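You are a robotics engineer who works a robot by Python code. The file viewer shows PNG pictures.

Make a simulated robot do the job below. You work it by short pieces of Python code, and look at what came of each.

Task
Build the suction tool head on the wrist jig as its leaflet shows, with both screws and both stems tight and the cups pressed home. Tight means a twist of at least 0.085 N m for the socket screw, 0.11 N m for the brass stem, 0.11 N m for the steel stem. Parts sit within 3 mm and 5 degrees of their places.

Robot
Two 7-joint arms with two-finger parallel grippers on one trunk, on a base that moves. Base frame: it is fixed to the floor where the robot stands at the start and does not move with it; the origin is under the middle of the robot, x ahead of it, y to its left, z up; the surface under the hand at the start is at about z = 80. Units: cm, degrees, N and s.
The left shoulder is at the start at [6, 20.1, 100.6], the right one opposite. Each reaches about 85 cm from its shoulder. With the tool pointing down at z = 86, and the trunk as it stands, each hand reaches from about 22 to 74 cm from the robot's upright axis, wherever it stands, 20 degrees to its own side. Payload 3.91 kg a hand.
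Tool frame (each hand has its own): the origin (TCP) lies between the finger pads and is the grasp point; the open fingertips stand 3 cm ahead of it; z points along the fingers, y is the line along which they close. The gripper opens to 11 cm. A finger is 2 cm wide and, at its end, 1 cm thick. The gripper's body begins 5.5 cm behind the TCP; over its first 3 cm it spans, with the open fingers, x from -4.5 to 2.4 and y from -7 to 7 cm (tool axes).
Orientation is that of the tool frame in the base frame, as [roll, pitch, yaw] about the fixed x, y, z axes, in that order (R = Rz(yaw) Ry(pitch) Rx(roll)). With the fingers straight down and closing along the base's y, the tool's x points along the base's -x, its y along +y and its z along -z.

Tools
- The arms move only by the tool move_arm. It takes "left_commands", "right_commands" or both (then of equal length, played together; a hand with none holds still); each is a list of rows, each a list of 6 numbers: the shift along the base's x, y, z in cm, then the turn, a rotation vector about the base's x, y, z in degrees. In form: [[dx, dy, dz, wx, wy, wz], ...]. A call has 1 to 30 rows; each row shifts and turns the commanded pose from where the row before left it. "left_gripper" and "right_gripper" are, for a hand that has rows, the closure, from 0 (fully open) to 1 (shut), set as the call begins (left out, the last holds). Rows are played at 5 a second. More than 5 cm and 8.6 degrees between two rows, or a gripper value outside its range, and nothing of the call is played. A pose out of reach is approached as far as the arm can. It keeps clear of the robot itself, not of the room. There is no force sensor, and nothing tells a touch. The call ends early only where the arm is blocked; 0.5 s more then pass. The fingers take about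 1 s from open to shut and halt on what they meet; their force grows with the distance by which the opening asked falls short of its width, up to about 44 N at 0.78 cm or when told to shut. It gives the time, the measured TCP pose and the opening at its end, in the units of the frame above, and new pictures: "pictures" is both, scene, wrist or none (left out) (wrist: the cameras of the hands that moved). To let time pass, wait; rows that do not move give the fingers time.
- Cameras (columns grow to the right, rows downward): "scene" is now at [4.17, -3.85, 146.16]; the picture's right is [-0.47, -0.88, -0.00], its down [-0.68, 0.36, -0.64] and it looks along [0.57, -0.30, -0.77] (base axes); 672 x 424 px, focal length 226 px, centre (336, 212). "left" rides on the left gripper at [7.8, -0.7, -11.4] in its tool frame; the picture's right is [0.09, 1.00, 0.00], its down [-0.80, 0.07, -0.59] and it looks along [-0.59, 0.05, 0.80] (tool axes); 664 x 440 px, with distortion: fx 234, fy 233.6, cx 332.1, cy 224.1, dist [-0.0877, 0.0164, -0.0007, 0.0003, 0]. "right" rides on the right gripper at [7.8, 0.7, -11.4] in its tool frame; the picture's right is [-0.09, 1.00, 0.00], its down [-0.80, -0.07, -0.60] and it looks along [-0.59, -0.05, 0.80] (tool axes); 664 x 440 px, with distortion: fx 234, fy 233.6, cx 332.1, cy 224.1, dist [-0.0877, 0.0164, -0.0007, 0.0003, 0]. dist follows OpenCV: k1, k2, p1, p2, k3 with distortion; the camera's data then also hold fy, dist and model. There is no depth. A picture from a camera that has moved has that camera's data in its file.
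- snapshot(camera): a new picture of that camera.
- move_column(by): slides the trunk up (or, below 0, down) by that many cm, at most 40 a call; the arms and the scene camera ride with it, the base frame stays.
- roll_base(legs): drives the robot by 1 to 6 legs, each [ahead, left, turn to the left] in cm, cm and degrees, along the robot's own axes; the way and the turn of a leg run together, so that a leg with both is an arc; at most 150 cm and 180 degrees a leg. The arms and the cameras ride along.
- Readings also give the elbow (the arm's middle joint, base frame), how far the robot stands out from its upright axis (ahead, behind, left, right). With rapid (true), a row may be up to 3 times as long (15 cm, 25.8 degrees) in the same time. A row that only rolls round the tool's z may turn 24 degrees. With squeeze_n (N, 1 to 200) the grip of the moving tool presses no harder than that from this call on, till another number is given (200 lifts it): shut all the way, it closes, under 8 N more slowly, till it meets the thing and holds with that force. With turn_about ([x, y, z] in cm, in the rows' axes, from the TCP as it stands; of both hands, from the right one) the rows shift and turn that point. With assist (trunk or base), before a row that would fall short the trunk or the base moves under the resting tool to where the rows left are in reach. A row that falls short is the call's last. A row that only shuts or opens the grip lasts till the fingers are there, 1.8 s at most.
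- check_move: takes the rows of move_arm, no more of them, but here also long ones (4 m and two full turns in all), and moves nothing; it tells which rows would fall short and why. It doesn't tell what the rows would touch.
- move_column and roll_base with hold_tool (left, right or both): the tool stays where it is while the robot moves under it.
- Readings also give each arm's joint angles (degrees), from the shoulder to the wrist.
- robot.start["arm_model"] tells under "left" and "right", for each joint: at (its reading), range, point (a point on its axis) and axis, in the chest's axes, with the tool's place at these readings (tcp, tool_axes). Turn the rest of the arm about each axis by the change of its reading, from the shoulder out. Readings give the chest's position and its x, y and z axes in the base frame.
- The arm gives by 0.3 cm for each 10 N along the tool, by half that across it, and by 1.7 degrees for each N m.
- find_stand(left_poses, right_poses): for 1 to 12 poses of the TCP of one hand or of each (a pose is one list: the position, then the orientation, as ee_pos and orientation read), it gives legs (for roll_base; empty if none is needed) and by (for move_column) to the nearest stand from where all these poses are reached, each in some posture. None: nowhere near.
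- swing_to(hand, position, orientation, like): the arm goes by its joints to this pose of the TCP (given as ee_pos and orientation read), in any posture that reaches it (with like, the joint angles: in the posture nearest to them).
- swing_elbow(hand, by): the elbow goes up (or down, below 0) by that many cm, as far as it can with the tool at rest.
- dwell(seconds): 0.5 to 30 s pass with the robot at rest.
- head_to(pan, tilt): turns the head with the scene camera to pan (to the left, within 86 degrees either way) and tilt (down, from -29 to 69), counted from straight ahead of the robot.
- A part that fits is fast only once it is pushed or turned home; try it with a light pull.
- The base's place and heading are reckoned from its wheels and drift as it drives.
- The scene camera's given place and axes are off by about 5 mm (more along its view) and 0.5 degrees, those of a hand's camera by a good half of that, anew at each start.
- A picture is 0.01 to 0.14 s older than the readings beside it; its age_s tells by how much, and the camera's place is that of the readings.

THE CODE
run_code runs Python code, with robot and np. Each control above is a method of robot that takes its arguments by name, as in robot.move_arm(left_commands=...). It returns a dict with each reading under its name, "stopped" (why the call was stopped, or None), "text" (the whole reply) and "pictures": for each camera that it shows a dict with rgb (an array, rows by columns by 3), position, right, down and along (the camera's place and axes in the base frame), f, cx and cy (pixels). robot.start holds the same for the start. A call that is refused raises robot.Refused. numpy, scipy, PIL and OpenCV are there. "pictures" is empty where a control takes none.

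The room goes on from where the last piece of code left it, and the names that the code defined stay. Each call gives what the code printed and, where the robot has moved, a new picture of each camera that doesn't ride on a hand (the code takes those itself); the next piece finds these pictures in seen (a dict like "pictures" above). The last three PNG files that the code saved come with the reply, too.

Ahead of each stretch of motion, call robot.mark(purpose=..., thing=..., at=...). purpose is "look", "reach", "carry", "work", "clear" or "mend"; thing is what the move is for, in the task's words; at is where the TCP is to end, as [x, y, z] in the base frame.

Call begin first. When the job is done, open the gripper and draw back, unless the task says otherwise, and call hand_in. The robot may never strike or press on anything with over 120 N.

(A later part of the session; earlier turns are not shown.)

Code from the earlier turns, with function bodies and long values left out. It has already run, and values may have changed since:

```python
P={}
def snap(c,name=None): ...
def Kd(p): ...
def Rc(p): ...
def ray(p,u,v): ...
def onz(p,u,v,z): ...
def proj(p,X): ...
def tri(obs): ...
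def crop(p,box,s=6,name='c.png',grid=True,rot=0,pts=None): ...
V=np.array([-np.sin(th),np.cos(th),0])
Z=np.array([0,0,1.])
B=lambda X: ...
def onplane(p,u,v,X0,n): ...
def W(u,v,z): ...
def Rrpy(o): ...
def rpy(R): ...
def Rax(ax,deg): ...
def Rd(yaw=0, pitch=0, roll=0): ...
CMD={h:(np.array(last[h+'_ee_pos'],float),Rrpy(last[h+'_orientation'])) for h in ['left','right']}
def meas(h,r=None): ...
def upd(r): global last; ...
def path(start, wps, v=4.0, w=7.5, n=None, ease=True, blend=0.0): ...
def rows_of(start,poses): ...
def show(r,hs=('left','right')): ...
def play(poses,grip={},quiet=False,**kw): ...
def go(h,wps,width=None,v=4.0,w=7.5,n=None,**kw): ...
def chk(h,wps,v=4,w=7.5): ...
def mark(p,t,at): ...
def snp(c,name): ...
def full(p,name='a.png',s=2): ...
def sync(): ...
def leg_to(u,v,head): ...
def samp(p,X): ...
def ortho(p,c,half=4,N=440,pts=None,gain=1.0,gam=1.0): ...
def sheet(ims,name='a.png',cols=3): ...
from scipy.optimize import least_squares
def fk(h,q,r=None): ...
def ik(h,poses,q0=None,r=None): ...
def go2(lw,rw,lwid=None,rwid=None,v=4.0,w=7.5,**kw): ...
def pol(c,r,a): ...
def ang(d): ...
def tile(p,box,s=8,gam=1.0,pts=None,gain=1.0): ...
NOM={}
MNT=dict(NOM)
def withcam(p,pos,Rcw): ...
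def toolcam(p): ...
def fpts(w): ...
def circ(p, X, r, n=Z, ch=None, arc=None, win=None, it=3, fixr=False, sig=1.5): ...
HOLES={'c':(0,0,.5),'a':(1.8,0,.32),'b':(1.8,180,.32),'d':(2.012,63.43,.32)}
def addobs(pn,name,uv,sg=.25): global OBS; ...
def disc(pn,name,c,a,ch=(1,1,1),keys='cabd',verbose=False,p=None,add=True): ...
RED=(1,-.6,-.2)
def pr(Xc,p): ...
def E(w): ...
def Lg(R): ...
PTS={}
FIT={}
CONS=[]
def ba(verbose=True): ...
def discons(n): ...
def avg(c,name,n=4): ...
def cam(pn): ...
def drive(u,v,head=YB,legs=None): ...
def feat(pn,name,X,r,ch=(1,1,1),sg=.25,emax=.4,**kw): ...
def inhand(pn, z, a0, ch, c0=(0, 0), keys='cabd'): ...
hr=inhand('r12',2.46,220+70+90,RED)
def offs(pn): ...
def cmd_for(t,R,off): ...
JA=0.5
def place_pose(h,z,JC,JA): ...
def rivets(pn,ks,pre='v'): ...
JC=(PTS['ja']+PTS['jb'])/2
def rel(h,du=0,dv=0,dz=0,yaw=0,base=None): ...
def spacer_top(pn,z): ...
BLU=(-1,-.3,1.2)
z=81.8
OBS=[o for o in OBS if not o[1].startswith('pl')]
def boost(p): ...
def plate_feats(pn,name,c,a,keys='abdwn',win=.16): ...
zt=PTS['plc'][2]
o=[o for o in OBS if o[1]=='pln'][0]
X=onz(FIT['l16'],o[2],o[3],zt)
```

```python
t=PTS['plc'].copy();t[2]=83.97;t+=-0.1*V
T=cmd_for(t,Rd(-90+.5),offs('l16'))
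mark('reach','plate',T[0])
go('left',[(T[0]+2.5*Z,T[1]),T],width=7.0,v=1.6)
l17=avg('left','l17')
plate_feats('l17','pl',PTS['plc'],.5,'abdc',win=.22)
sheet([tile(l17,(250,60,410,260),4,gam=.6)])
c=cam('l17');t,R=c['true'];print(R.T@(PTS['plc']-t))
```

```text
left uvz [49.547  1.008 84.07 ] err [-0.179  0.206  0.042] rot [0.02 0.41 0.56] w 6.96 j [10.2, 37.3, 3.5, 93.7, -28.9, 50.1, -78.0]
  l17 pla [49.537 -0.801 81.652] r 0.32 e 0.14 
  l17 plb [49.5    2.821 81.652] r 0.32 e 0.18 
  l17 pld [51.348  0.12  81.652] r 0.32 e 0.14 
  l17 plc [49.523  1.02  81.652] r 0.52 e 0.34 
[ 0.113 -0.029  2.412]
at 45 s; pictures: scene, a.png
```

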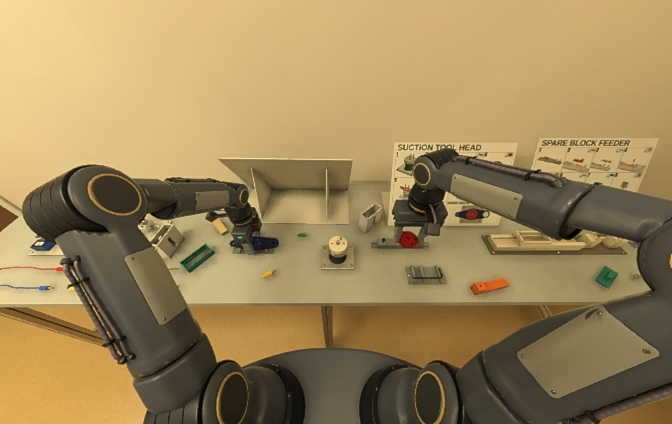

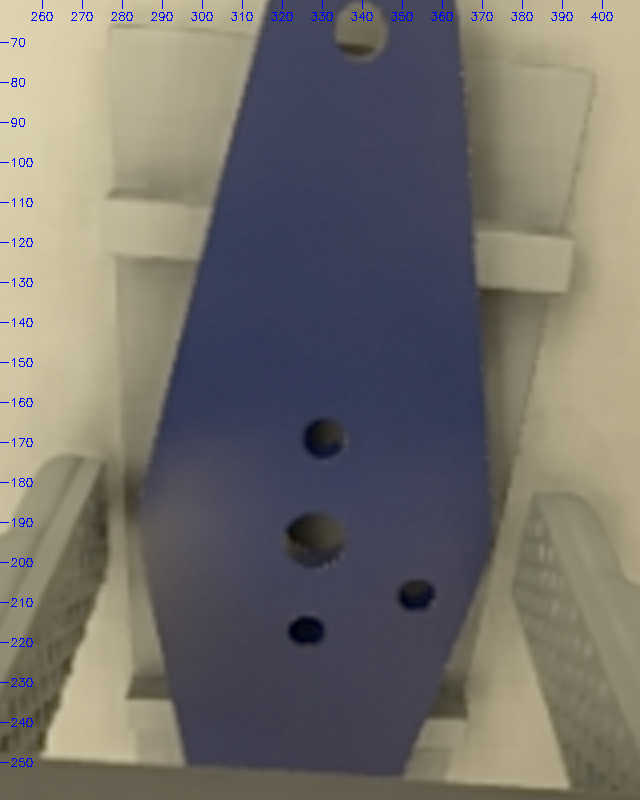

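```python
go('left',[CMD['left']],width=0,squeeze_n=35)
off=(W(-.15,.2,0),E(W(.2,.25,.35)))
T=cmd_for(*place_pose((np.array([.08,0,2.4]),180.,1),93.6,JC,JA),off)
print(B(T[0]),rpy(T[1]))
mark('carry','plate',T[0])
go('left',[rel('left',0,-.3,5),(W(48,-5,95),Rd(-90)),(T[0]+W(0,4,1.6),T[1]),T],v=3.5)
l18=avg('left','l18');r18=avg('right','r18');full(l18,'a.png');crop(r18,(420,110,620,260),6,'b.png')
```

```text
left uvz [49.637  1.132 84.02 ] err [-0.09   0.33  -0.008] rot [0.02 0.61 0.36] w 5.65 j [10.3, 37.5, 3.6, 93.4, -28.8, 50.3, -78.1]
[ 44.963 -28.226  93.6  ] [179.751   0.201  67.55 ]
left uvz [ 44.768 -27.974  93.59 ] err [-0.195  0.252 -0.01 ] rot [0.1  0.35 0.35] w 5.65 j [-24.4, 41.4, 11.7, 89.1, -26.8, 64.4, -40.7]
at 49 s; pictures: scene, a.png, b.png
```

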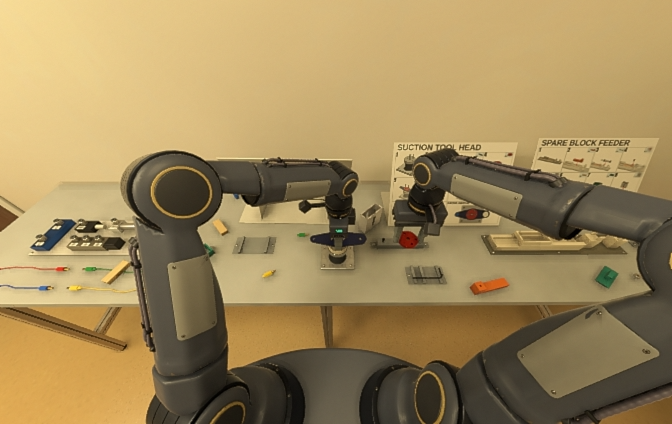

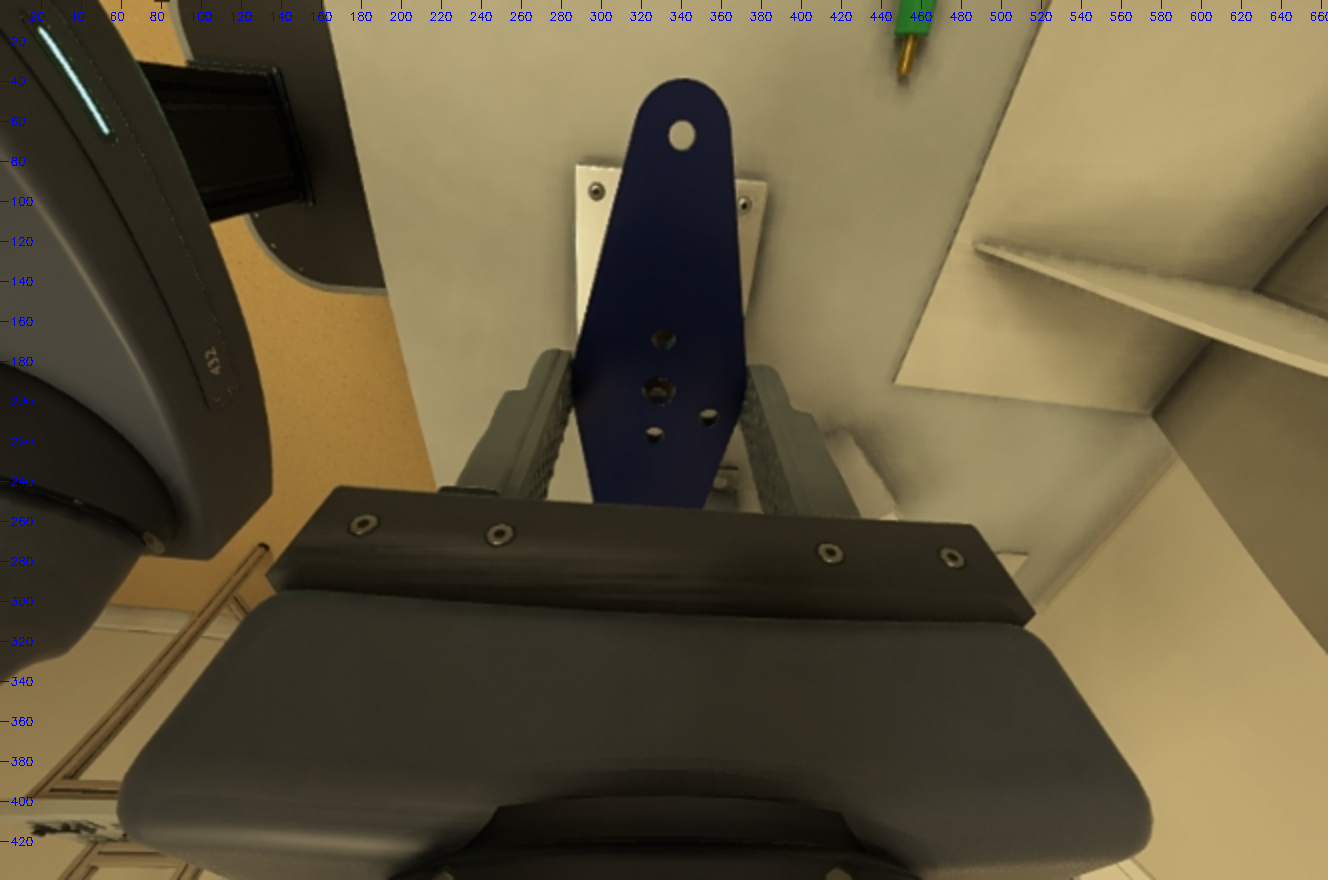

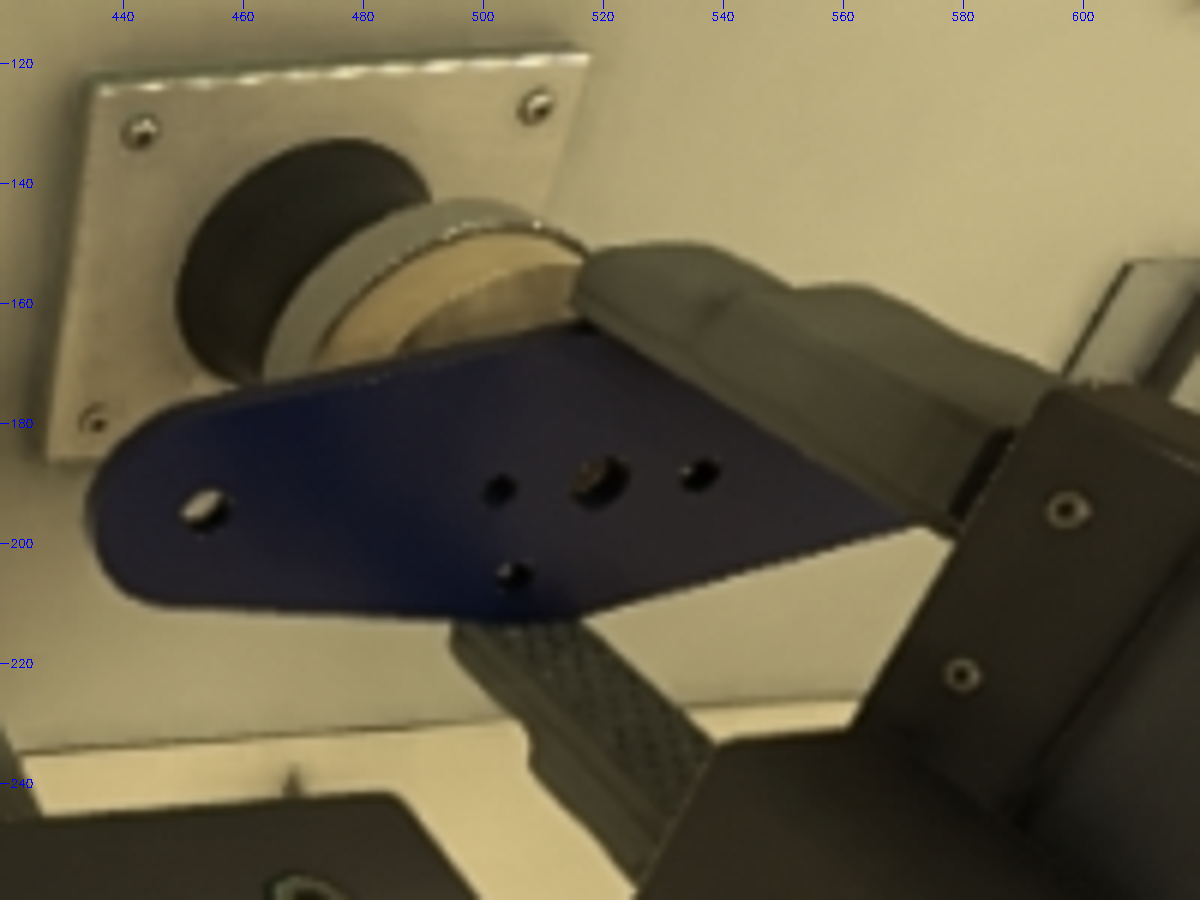

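```python
def loc(pn,names=None):
    # pose of one picture from fixed landmarks and the readings
    p=P[pn];h=p['hand'];ob=[o for o in OBS if o[0]==pn and o[1] in PTS and (names is None or o[1] in names)]
    X=np.array([PTS[o[1]] for o in ob]);uv=np.array([o[2:4] for o in ob]);sg=np.array([o[4] for o in ob])[:,None]
    def f(x):
        t=p['tcp'][0]+x[:3];R=E(x[3:])@p['tcp'][1]
        e=(pr((X-t-R@MNT[h][0])@(R@MNT[h][1]),p)-uv)/sg
        return np.r_[x[:3]/.11,x[3:]/.13,(t+R@NOM[h][0]-p['position'])/.11,Lg(R@NOM[h][1]@Rc(p))/.13,(t-p['cmd'][0])/.2,Lg(R@p['cmd'][1].T)/.3,e.ravel()]
    x=least_squares(f,np.zeros(6)).x;t=p['tcp'][0]+x[:3];R=E(x[3:])@p['tcp'][1]
    FIT[pn]=withcam(p,t+R@MNT[h][0],R@MNT[h][1]);FIT[pn]['true']=(t,R);return FIT[pn]
rivets('l18','13');rivets('r18','234');loc('l18');loc('r18')
t,R=FIT['l18']['true'];c0=t+R@np.array([.07,0,2.41]);print(B(c0-JC))
plate_feats('l18','h18',c0,.5,'abdc',win=.16);feat('l18','h18n',pol(c0,7.2,180.5),.33,ch=(-1,-1,-1))
plate_feats('r18','h18',c0,.5,'abdc',win=.2);feat('r18','h18w',pol(c0,6.8,.5),.42,ch=None,fixr=True)
sheet([ortho(FIT['l18'],B(c0),3.2,640,gain=3.5,pts=[B(pol(JC,a,b+JA))[:2].tolist()+[r] for a,b,r in HOLES.values()]),ortho(FIT['r18'],B(c0),3.2,640,gain=3.5,pts=[B(pol(JC,a,b+JA))[:2].tolist()+[r] for a,b,r in HOLES.values()])])
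```

```text
l18 v1 [ 48.104 -23.489  80.899] r 0.39 e 0.55 SKIP
  l18 v3 [ 41.521 -23.593  80.9  ] r 0.39 e 0.12 
  r18 v2 [ 48.252 -32.345  80.897] r 0.39 e 0.19 
  r18 v3 [ 41.433 -23.6    80.9  ] r 0.39 e 0.16 
  r18 v4 [ 41.491 -32.406  80.899] r 0.39 e 0.26 
[-0.108 -0.021  4.285]
  l18 h18a [ 44.715 -29.806  91.173] r 0.32 e 1.06 SKIP
  l18 h18b [ 44.731 -26.159  91.173] r 0.32 e 0.89 SKIP
  l18 h18d [ 46.575 -28.939  91.173] r 0.32 e 1.08 SKIP
  l18 h18c [ 44.709 -27.969  91.173] r 0.52 e 0.56 SKIP
  l18 h18n [ 44.627 -20.716  91.173] r 0.31 e 0.10 
  r18 h18a [ 44.834 -29.606  91.173] r 0.32 e 0.32 
  r18 h18b [ 44.791 -25.979  91.173] r 0.32 e 0.31 
  r18 h18d [ 46.659 -28.656  91.173] r 0.32 e 0.44 
  r18 h18c [ 44.821 -27.815  91.173] r 0.52 e 0.33 
  r18 h18w [ 44.847 -34.657  91.173] r 0.42 e 0.82 SKIP
at 49 s; pictures: a.png
```

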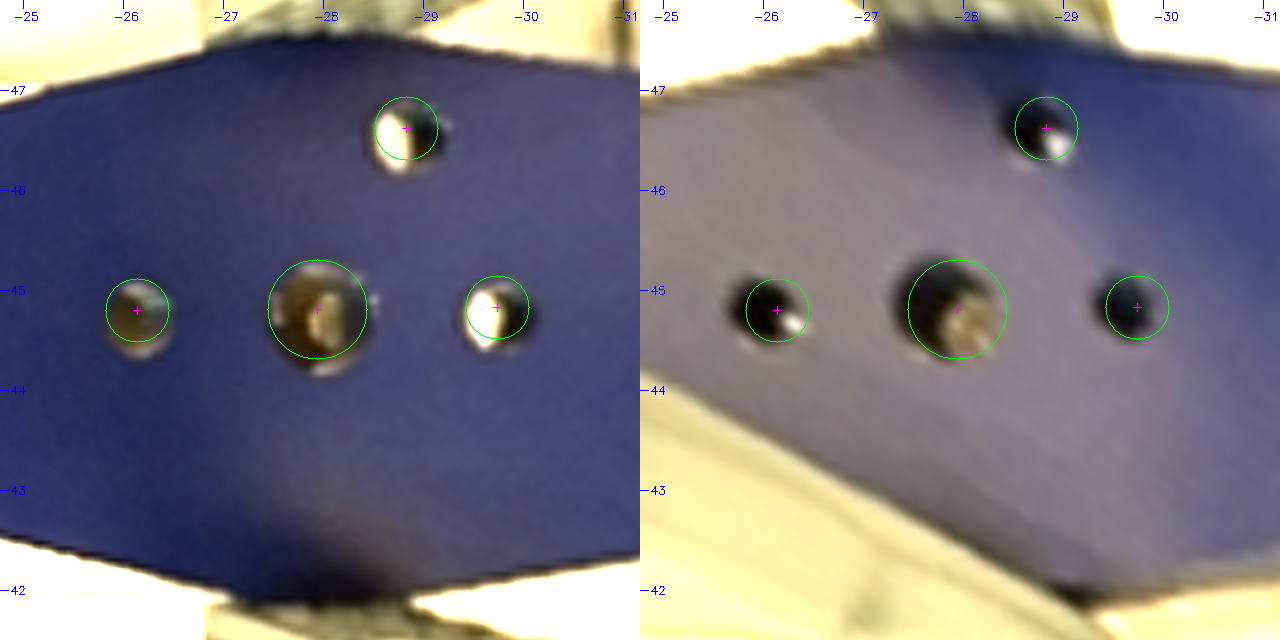

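```python
mark('carry','plate',rel('left',.08,-.04,-2.2)[0])
go('left',[rel('left',.08,-.04,-.4),rel('left',.08,-.04,-1.45)],v=.4)
l19=avg('left','l19');r19=avg('right','r19')
sheet([tile(l18,(270,140,390,250),5,gain=3),tile(l19,(270,140,390,250),5,gain=3),tile(r19,(420,120,570,230),4,gam=.6)],cols=2)
```

```text
left uvz [ 44.92  -27.922  92.06 ] err [-0.124  0.344 -0.09 ] rot [-0.    0.45  0.25] w 5.65 j [-24.1, 42.7, 11.2, 90.0, -27.4, 62.3, -40.4]
at 51 s; pictures: scene, a.png
```

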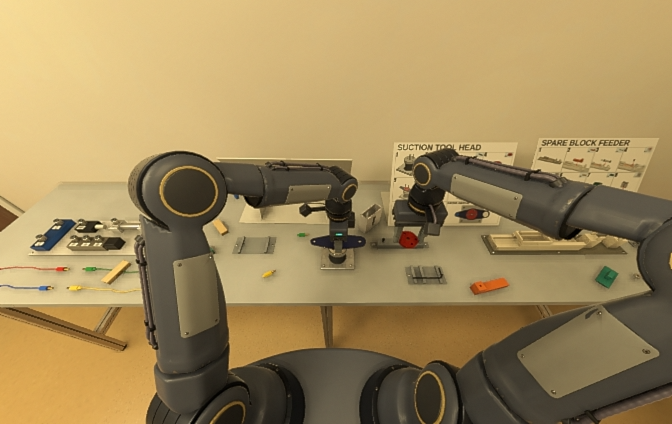

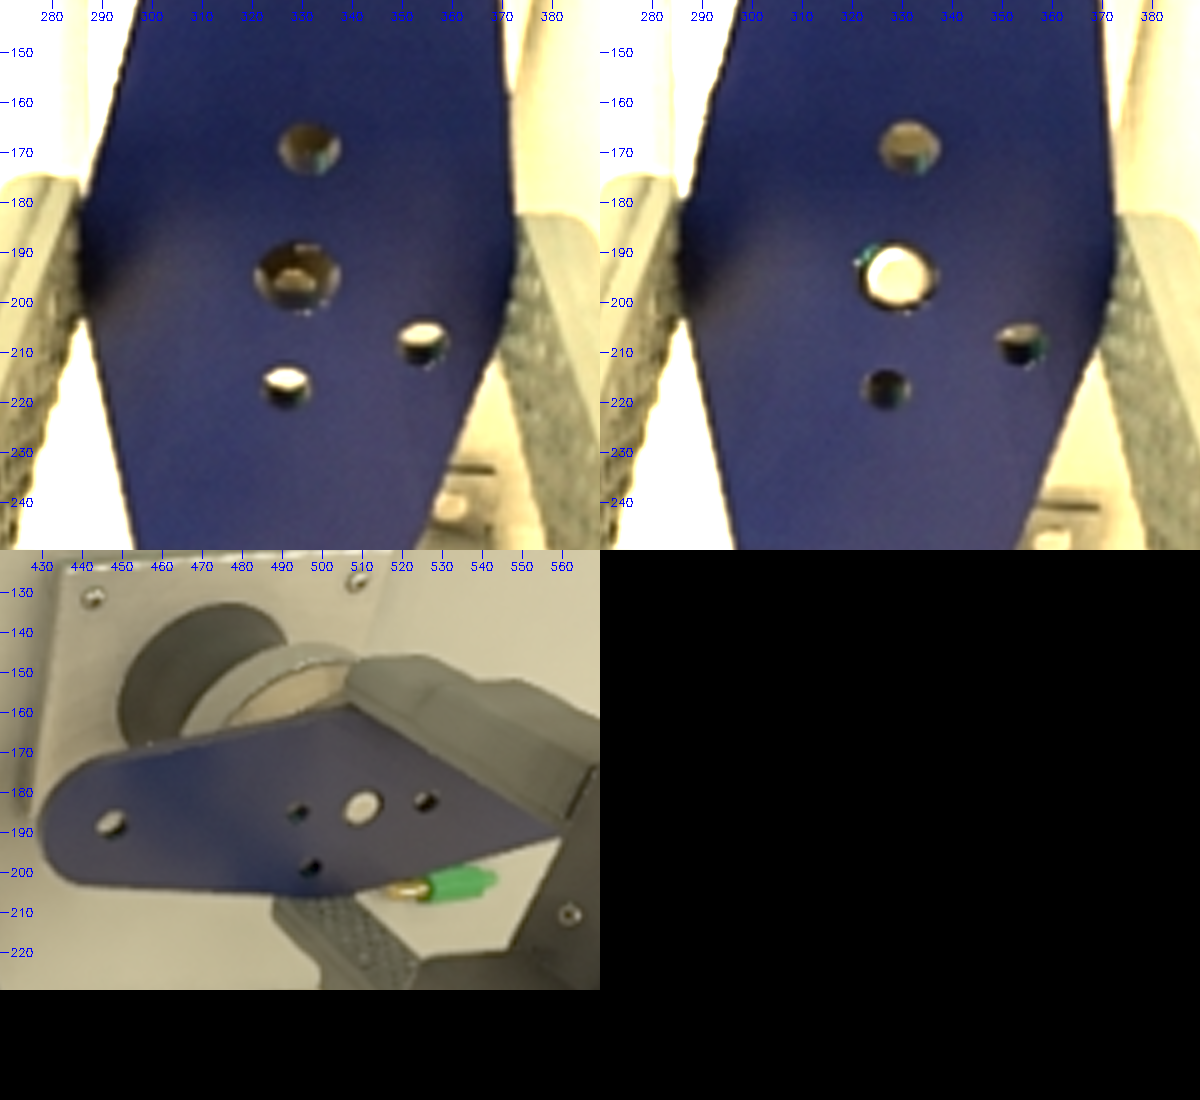

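```python
go('left',[rel('left',0,0,-.8)],v=.3)
l20=avg('left','l20');r20=avg('right','r20')
sheet([tile(l20,(270,140,390,250),5,gain=2),tile(r20,(420,120,570,230),5,gam=.6)],cols=2)
```

```text
left uvz [ 44.92  -27.976  91.46 ] err [-0.123  0.291  0.11 ] rot [-0.1   0.25  0.15] w 5.65 j [-24.0, 43.1, 11.0, 90.4, -27.7, 61.4, -40.1]
at 52 s; pictures: scene, a.png
```

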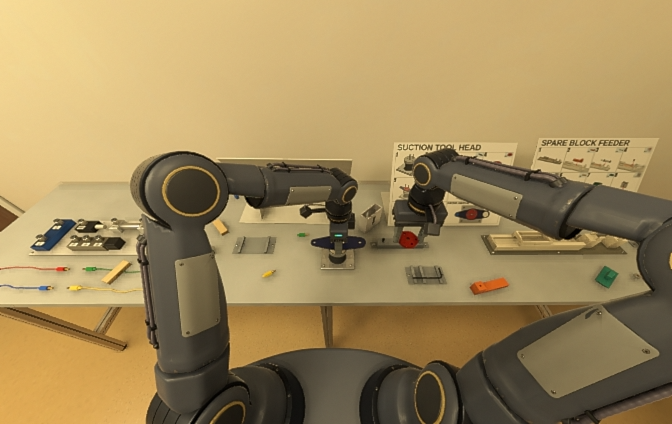

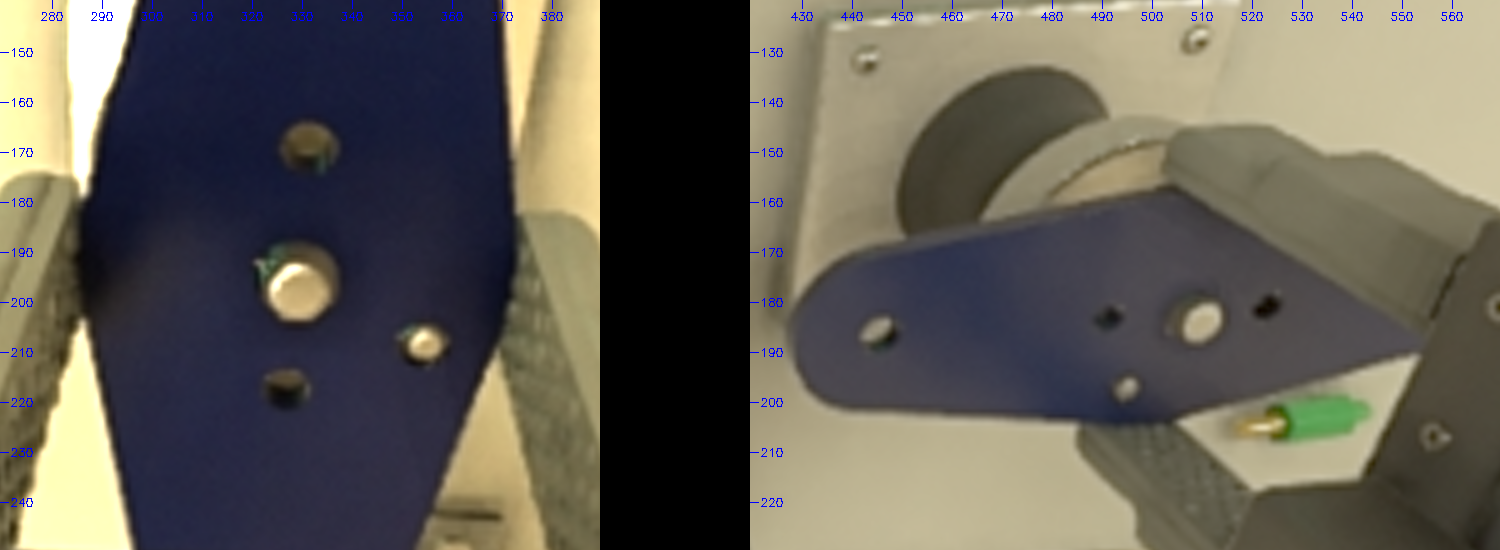

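```python
rivets('r20','34');c=loc('r20')
for z in (89.1,89.2,89.3):
    print(z,[B(circ(c,pol([JC[0],JC[1],z],1.8,a+JA),.32,ch=(-.2,0,1),fixr=True,win=.2)[0]-JC) for a in (0,180)])
def pinz(c,uv,xy):
    r=ray(c,*uv);o=c['position'];t=((xy[:2]-o[:2])@r[:2])/(r[:2]@r[:2]);X=o+t*r;return B(X-[xy[0],xy[1],0])
print('pin top',pinz(c,(510,184),JC),'dowel top',pinz(c,(494.8,197.2),pol(JC,2.012,63.43+JA)))
c=FIT['r13'];print(pinz(cam('r16'),(508.6,182.7),JC))
```

```text
r20 v3 [ 41.439 -23.599  80.9  ] r 0.39 e 0.13 
  r20 v4 [ 41.487 -32.406  80.899] r 0.39 e 0.16 
89.1 [array([ 0.134, -1.666,  2.212]), array([0.103, 1.978, 2.212])]
89.2 [array([ 0.083, -1.741,  2.312]), array([0.047, 1.886, 2.312])]
89.3 [array([ 0.02 , -1.815,  2.412]), array([-0.005,  1.796,  2.412])]
pin top [-0.011  0.007 89.773] dowel top [-0.017  0.014 89.334]
[-0.024  0.016 89.539]
at 52 s; pictures: none, as the robot has not moved
```

```python
LP=(W(42.5,-3.5,95),Rd(-15))
mark('clear','plate',LP[0])
go('left',[CMD['left']],width=7.4,quiet=True)
go('left',[rel('left',0,0,3.5),(W(44,-18,96),Rd(-65)),LP])
l21=avg('left','l21');r21=avg('right','r21')
rivets('r21','34');c=loc('r21')
for z in (89.1,89.2,89.3):
    print(z,[B(circ(c,pol([JC[0],JC[1],z],1.8,a+JA),.32,ch=(-.2,0,1),fixr=True,win=.2)[0]-JC) for a in (0,180)])
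full(l21,'a.png');sheet([tile(r21,(410,110,610,230),6,gam=.6)],'b.png')
```

```text
left uvz [42.386 -3.229 94.87 ] err [-0.114  0.271 -0.13 ] rot [-0.48  0.13  0.2 ] w 7.37 j [-9.9, 17.9, -8.6, 105.3, -20.0, 59.3, -2.5]
  r21 v3 [ 41.433 -23.622  80.9  ] r 0.39 e 0.15 
  r21 v4 [ 41.501 -32.386  80.899] r 0.39 e 0.15 
89.1 [array([ 0.052, -1.865,  2.212]), array([-0.011,  1.781,  2.212])]
89.2 [array([-0.017, -1.946,  2.312]), array([-0.059,  1.69 ,  2.312])]
89.3 [array([-0.058, -1.871,  2.412]), array([-0.116,  1.605,  2.412])]
at 55 s; pictures: scene, a.png, b.png
```

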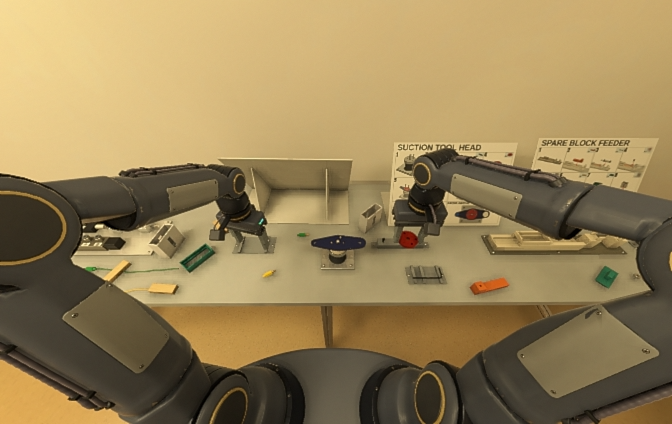

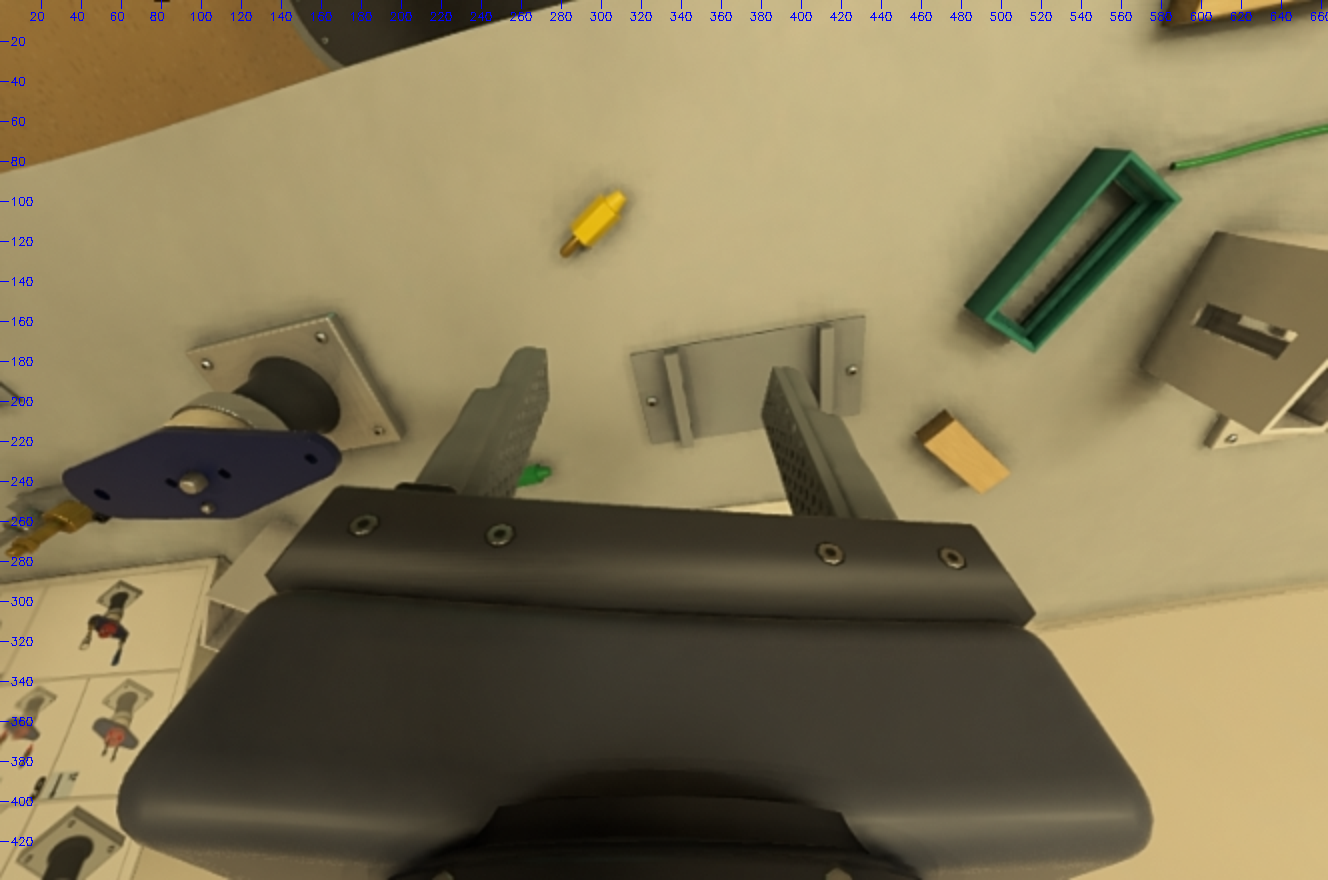

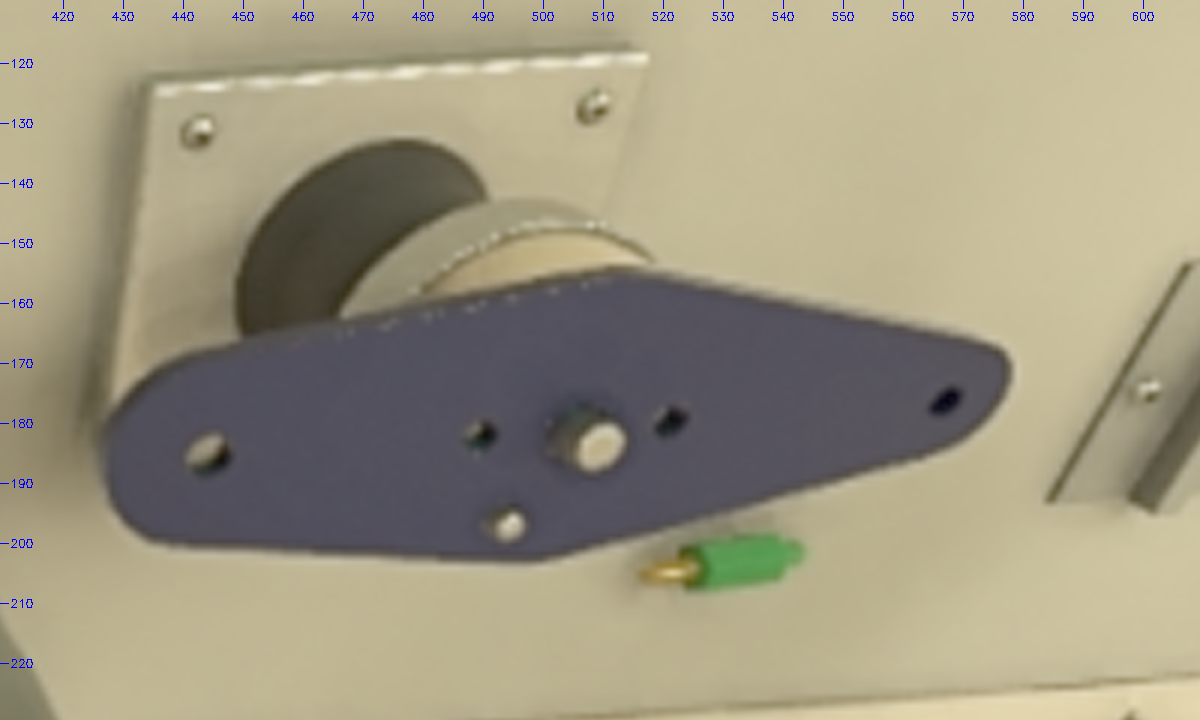

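```python
off=(W(-.09,.03,-.05),E(W(.05,.2,-.2)))
T=cmd_for(*place_pose(hr,93.55,JC,JA),off)
mark('carry','red disc',T[0])
go('right',[(T[0]+W(-.5,-3,2),Rd(62)),T],v=3.5)
l22=avg('left','l22');r22=avg('right','r22');full(r22,'a.png');crop(l22,(20,140,220,300),6,'b.png')
```

```text
right uvz [ 44.768 -27.974  93.7  ] err [-0.146  0.039  0.1  ] rot [-0.11  0.04  0.13] w 5.31 j [-3.6, 45.0, 39.9, 91.6, -45.6, 72.7, -11.4]
at 58 s; pictures: scene, a.png, b.png
```

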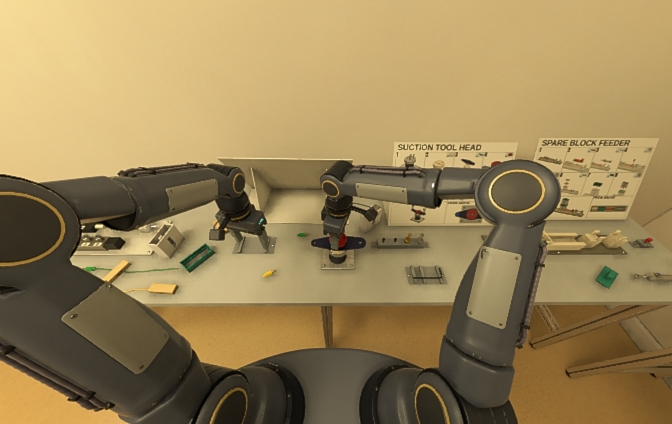

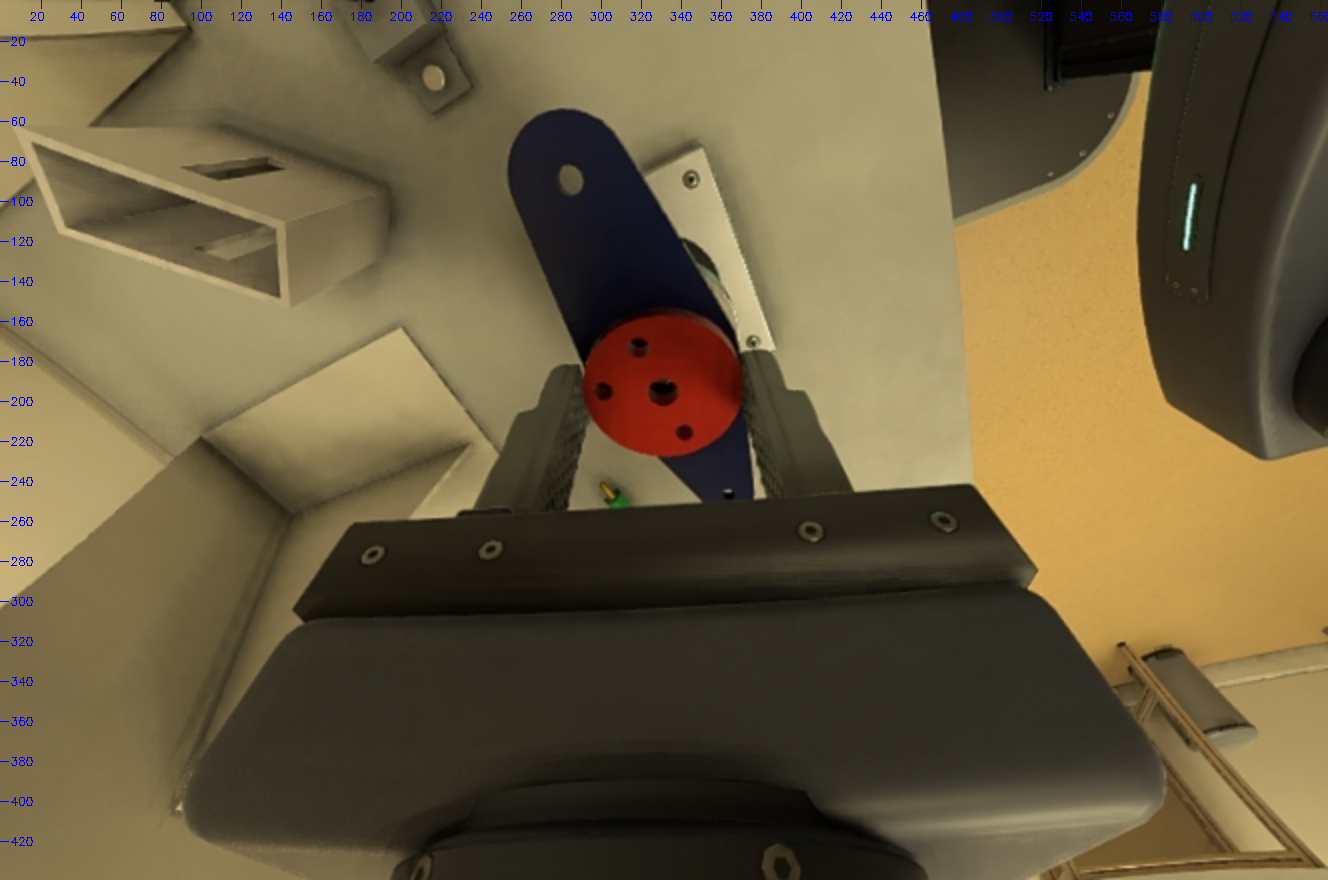

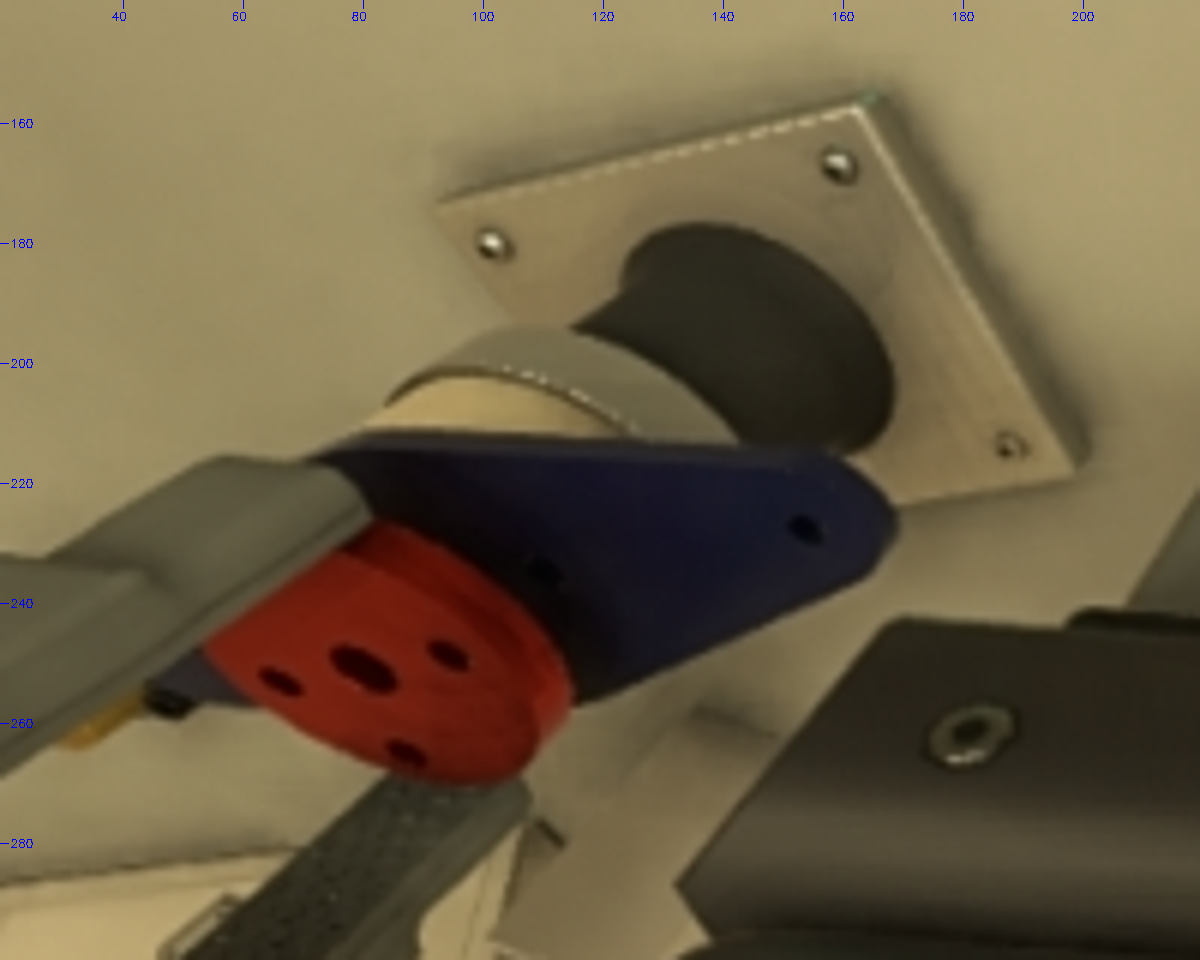

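```python
import time
OBS=[o for o in OBS if not o[1].startswith('h18') and o[0] not in ('l18','r18','r20','r15')]
QC=np.array([JC[0],JC[1],89.08])
rivets('l21','134');rivets('l22','134');rivets('r22','34');loc('l21');loc('l22');loc('r22')
def qf(pn,k,ch,win=.2):
    R_,A_,r0={'a':(1.8,0,.32),'b':(1.8,180,.32),'w':(6.8,0,.42),'n':(7.25,180,.32)}[k]
    feat(pn,'q'+k,PTS.get('q'+k,pol(QC,R_,JA+A_)),r0,ch=ch,fixr=True,win=win,emax=.45)
for k in 'abwn': qf('l21',k,(0,0,1))
for k in 'bn': qf('r21',k,(0,0,1))
qf('l22','n',(0,0,1));qf('r22','w',(-1,-1,-.3));qf('r21','a',(-.2,0,1))
t,R=cam('r22')['true'];c0=t+R@hr[0]
for pn in ('r22','l22'): disc(pn,'h22',c0,.5,RED,p=cam(pn))
discons('h22')
CONS.append((['qa','qb','qw','qn'],lambda a,b,w,n:np.r_[(a[2]-b[2])/.01,(a[2]-w[2])/.02,(a[2]-n[2])/.02,(np.linalg.norm(a-b)-3.6)/.015]))
t0=time.time();ba(0);print(time.time()-t0)
JC=(PTS['ja']+PTS['jb'])/2
for k in ['qa','qb','qw','qn','h22c','h22a','h22b','h22d']: print(k,B(PTS[k]-[JC[0],JC[1],0]))
print(B(JC),ang(PTS['qw']-PTS['qn']),ang(PTS['h22a']-PTS['h22b']),ang(PTS['h22d']-PTS['h22c'])-63.43)
t,R=FIT['r22']['true'];print(R.T@(PTS['h22c']-t),B(offs('r22')[0]),B(Lg(offs('r22')[1])))
```

```text
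l21 v1 [ 48.258 -23.474  80.899] r 0.39 e 0.28 
  l21 v3 [ 41.494 -23.543  80.9  ] r 0.39 e 0.26 
  l21 v4 [ 41.541 -32.319  80.899] r 0.39 e 0.31 
  l22 v1 [ 48.218 -23.481  80.899] r 0.39 e 0.21 
  l22 v3 [ 41.462 -23.555  80.9  ] r 0.39 e 0.21 
  l22 v4 [ 41.498 -32.291  80.899] r 0.39 e 0.28 
  r22 v3 [ 41.447 -23.593  80.9  ] r 0.39 e 0.39 
  r22 v4 [ 41.801 -32.446  80.899] r 0.39 e 0.57 SKIP
  l21 qa [ 44.816 -29.773  89.08 ] r 0.32 e 0.34 
  l21 qb [ 44.765 -26.197  89.08 ] r 0.32 e 0.21 
  l21 qw [ 44.846 -34.844  89.08 ] r 0.42 e 0.20 
  l21 qn [ 44.707 -20.783  89.08 ] r 0.32 e 0.32 
  r21 qb [ 44.812 -26.15   89.08 ] r 0.32 e 0.27 
  r21 qn [ 44.729 -20.783  89.08 ] r 0.32 e 0.26 
  l22 qn [ 44.715 -20.816  89.08 ] r 0.32 e 0.42 
  r22 qw [ 44.855 -34.719  89.08 ] r 0.42 e 0.62 SKIP
  r21 qa [ 44.885 -29.773  89.08 ] r 0.32 e 0.72 SKIP
r22 h22 [ 44.792 -27.898  91.156]  c[r0.49 e0.31] a[r0.32 e0.23 R1.795 A1.6] b[r0.31 e0.31 R1.777 A1.3] d[r0.31 e0.25 R2.002 A0.9]
l22 h22 [ 44.802 -28.039  91.156]  c[r0.48 e0.27] a[r0.28 e0.22 R1.799 A0.5] b[r0.30 e0.23 R1.816 A1.6] d[r0.29 e0.23 R1.997 A1.0]
43.36342668533325
Traceback (most recent call last):
  File "code47", line 18, in <module>
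    for k in ['qa','qb','qw','qn','h22c','h22a','h22b','h22d']: print(k,B(PTS[k]-[JC[0],JC[1],0]))
                                                                          ~~~^^^
KeyError: 'qa'
at 58 s; pictures: none, as the robot has not moved
```

```python
JC=(PTS['ja']+PTS['jb'])/2
for k in ['qb','qn','h22c','h22a','h22b','h22d']: print(k,B(PTS[k]-[JC[0],JC[1],0]))
print(B(JC),ang(PTS['ja']-PTS['jb']),ang(PTS['qb']-PTS['qn']),ang(PTS['h22a']-PTS['h22b']),ang(PTS['h22d']-PTS['h22c'])-63.43)
t,R=FIT['r22']['true'];print(R.T@(PTS['h22c']-t),B(offs('r22')[0]),B(Lg(offs('r22')[1])))
for h in MNT: print(MNT[h][0],Lg(MNT[h][1]@NOM[h][1].T))
pts=[B(pol(JC,a,b+JA))[:2].tolist()+[r] for a,b,r in list(HOLES.values())+[(6.8,0,.42),(7.2,180,.32)]]
zq=PTS['qb'][2]
sheet([ortho(FIT['r22'],(44.8,-31,zq),5,640,gam=.6,pts=pts),ortho(FIT['r22'],B(PTS['h22c']),3.2,640,gam=.6,pts=pts)])
```

```text
qb [-0.047  1.776 89.107]
qn [-0.106  7.167 89.093]
h22c [-0.047  0.009 91.195]
h22a [-0.009 -1.788 91.196]
h22b [-0.086  1.804 91.193]
h22d [ 1.754 -0.852 91.195]
[ 44.844 -27.931  86.886] 0.7533522225835144 0.6348861000361012 1.2263724798545474 1.0023446626887207
[-0.024  0.013  2.434] [-0.12   0.068  0.029] [-0.048  0.016  0.09 ]
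[  7.646  -0.538 -11.143] [-0.377  0.175 -0.036]
[  7.747   0.768 -11.314] [-0.049  0.002  0.008]
at 58 s; pictures: a.png
```

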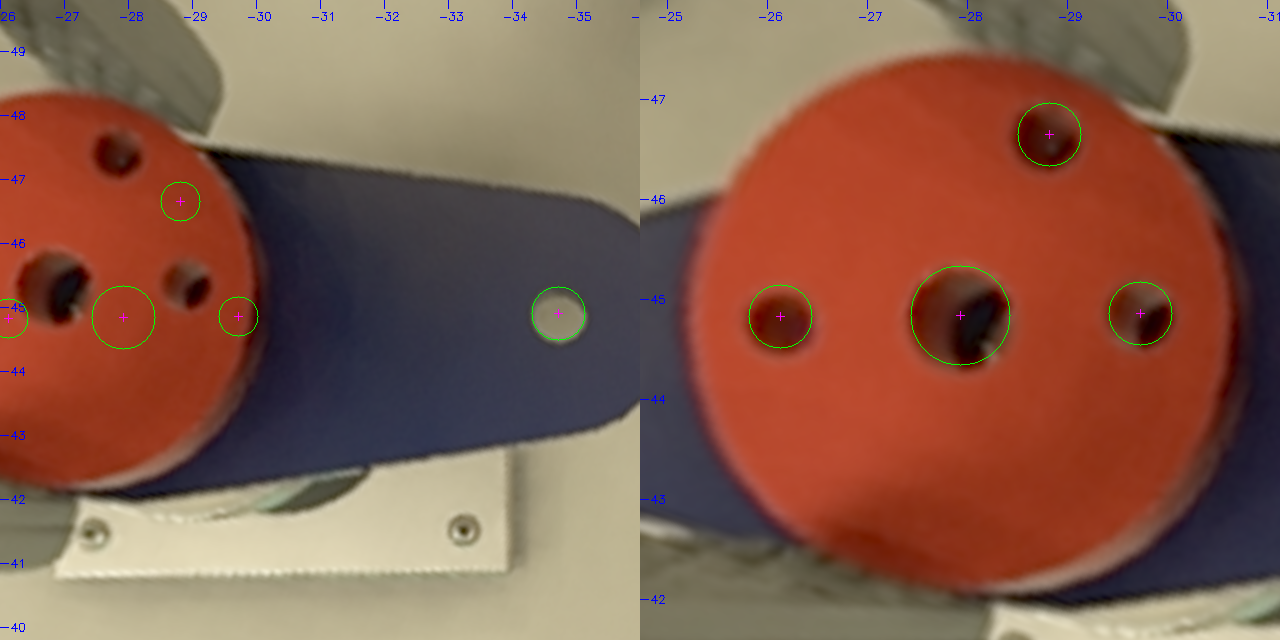

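```python
mark('carry','red disc',rel('right',.025,-.01,-1.45)[0])
go('right',[rel('right',.025,-.01,-.4,-.55),rel('right',.025,-.01,-1.45,-.55)],v=.25)
l23=avg('left','l23');r23=avg('right','r23')
rivets('l23','134');c=loc('l23')
for z in (89.7,89.8,89.9): print(z,[B(circ(c,pol([JC[0],JC[1],z],1.8,a+JA),.3,ch=RED,fixr=True,win=.2)[0]-JC) for a in (0,180)])
sheet([tile(r23,(270,140,390,250),5,gam=.7),tile(l23,(30,190,170,290),5,gam=.7)],cols=2)
```

```text
right uvz [ 44.893 -27.857  92.31 ] err [-0.047  0.165  0.16 ] rot [-0.11  0.04  0.08] w 5.31 j [-3.7, 46.0, 38.9, 92.4, -46.5, 70.9, -10.3]
  l23 v1 [ 48.211 -23.504  80.89 ] r 0.39 e 0.22 
  l23 v3 [ 41.439 -23.57   80.891] r 0.39 e 0.25 
  l23 v4 [ 41.474 -32.334  80.89 ] r 0.39 e 0.28 
89.7 [array([ 0.125, -2.098,  2.814]), array([0.082, 1.542, 2.814])]
89.8 [array([ 0.069, -1.926,  2.914]), array([0.022, 1.69 , 2.914])]
89.9 [array([ 0.01 , -1.762,  3.014]), array([-0.035,  1.842,  3.014])]
at 60 s; pictures: scene, a.png
```

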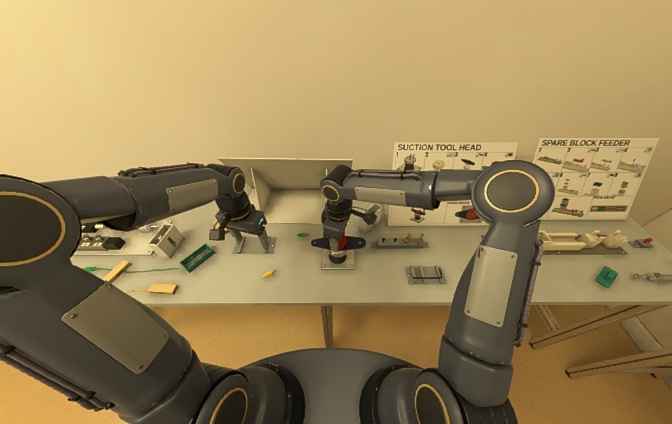

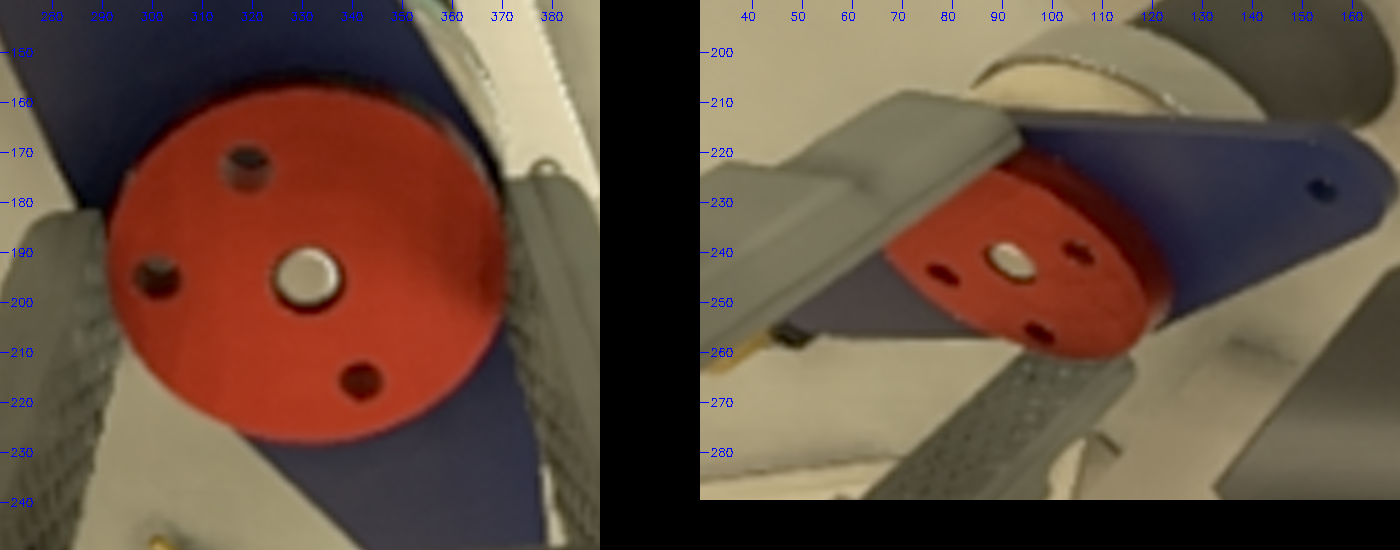

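```python
L12,L13=FIT['l12'],FIT['l13']
sheet([tile(L12,(430,80,600,200),4,gam=.6),tile(L13,(430,125,600,245),4,gam=.6),ortho(L12,(52,-46,82),13,680),ortho(L13,(52,-42,88.5),13,680)],cols=2)
```

```text
at 60 s; pictures: a.png
```

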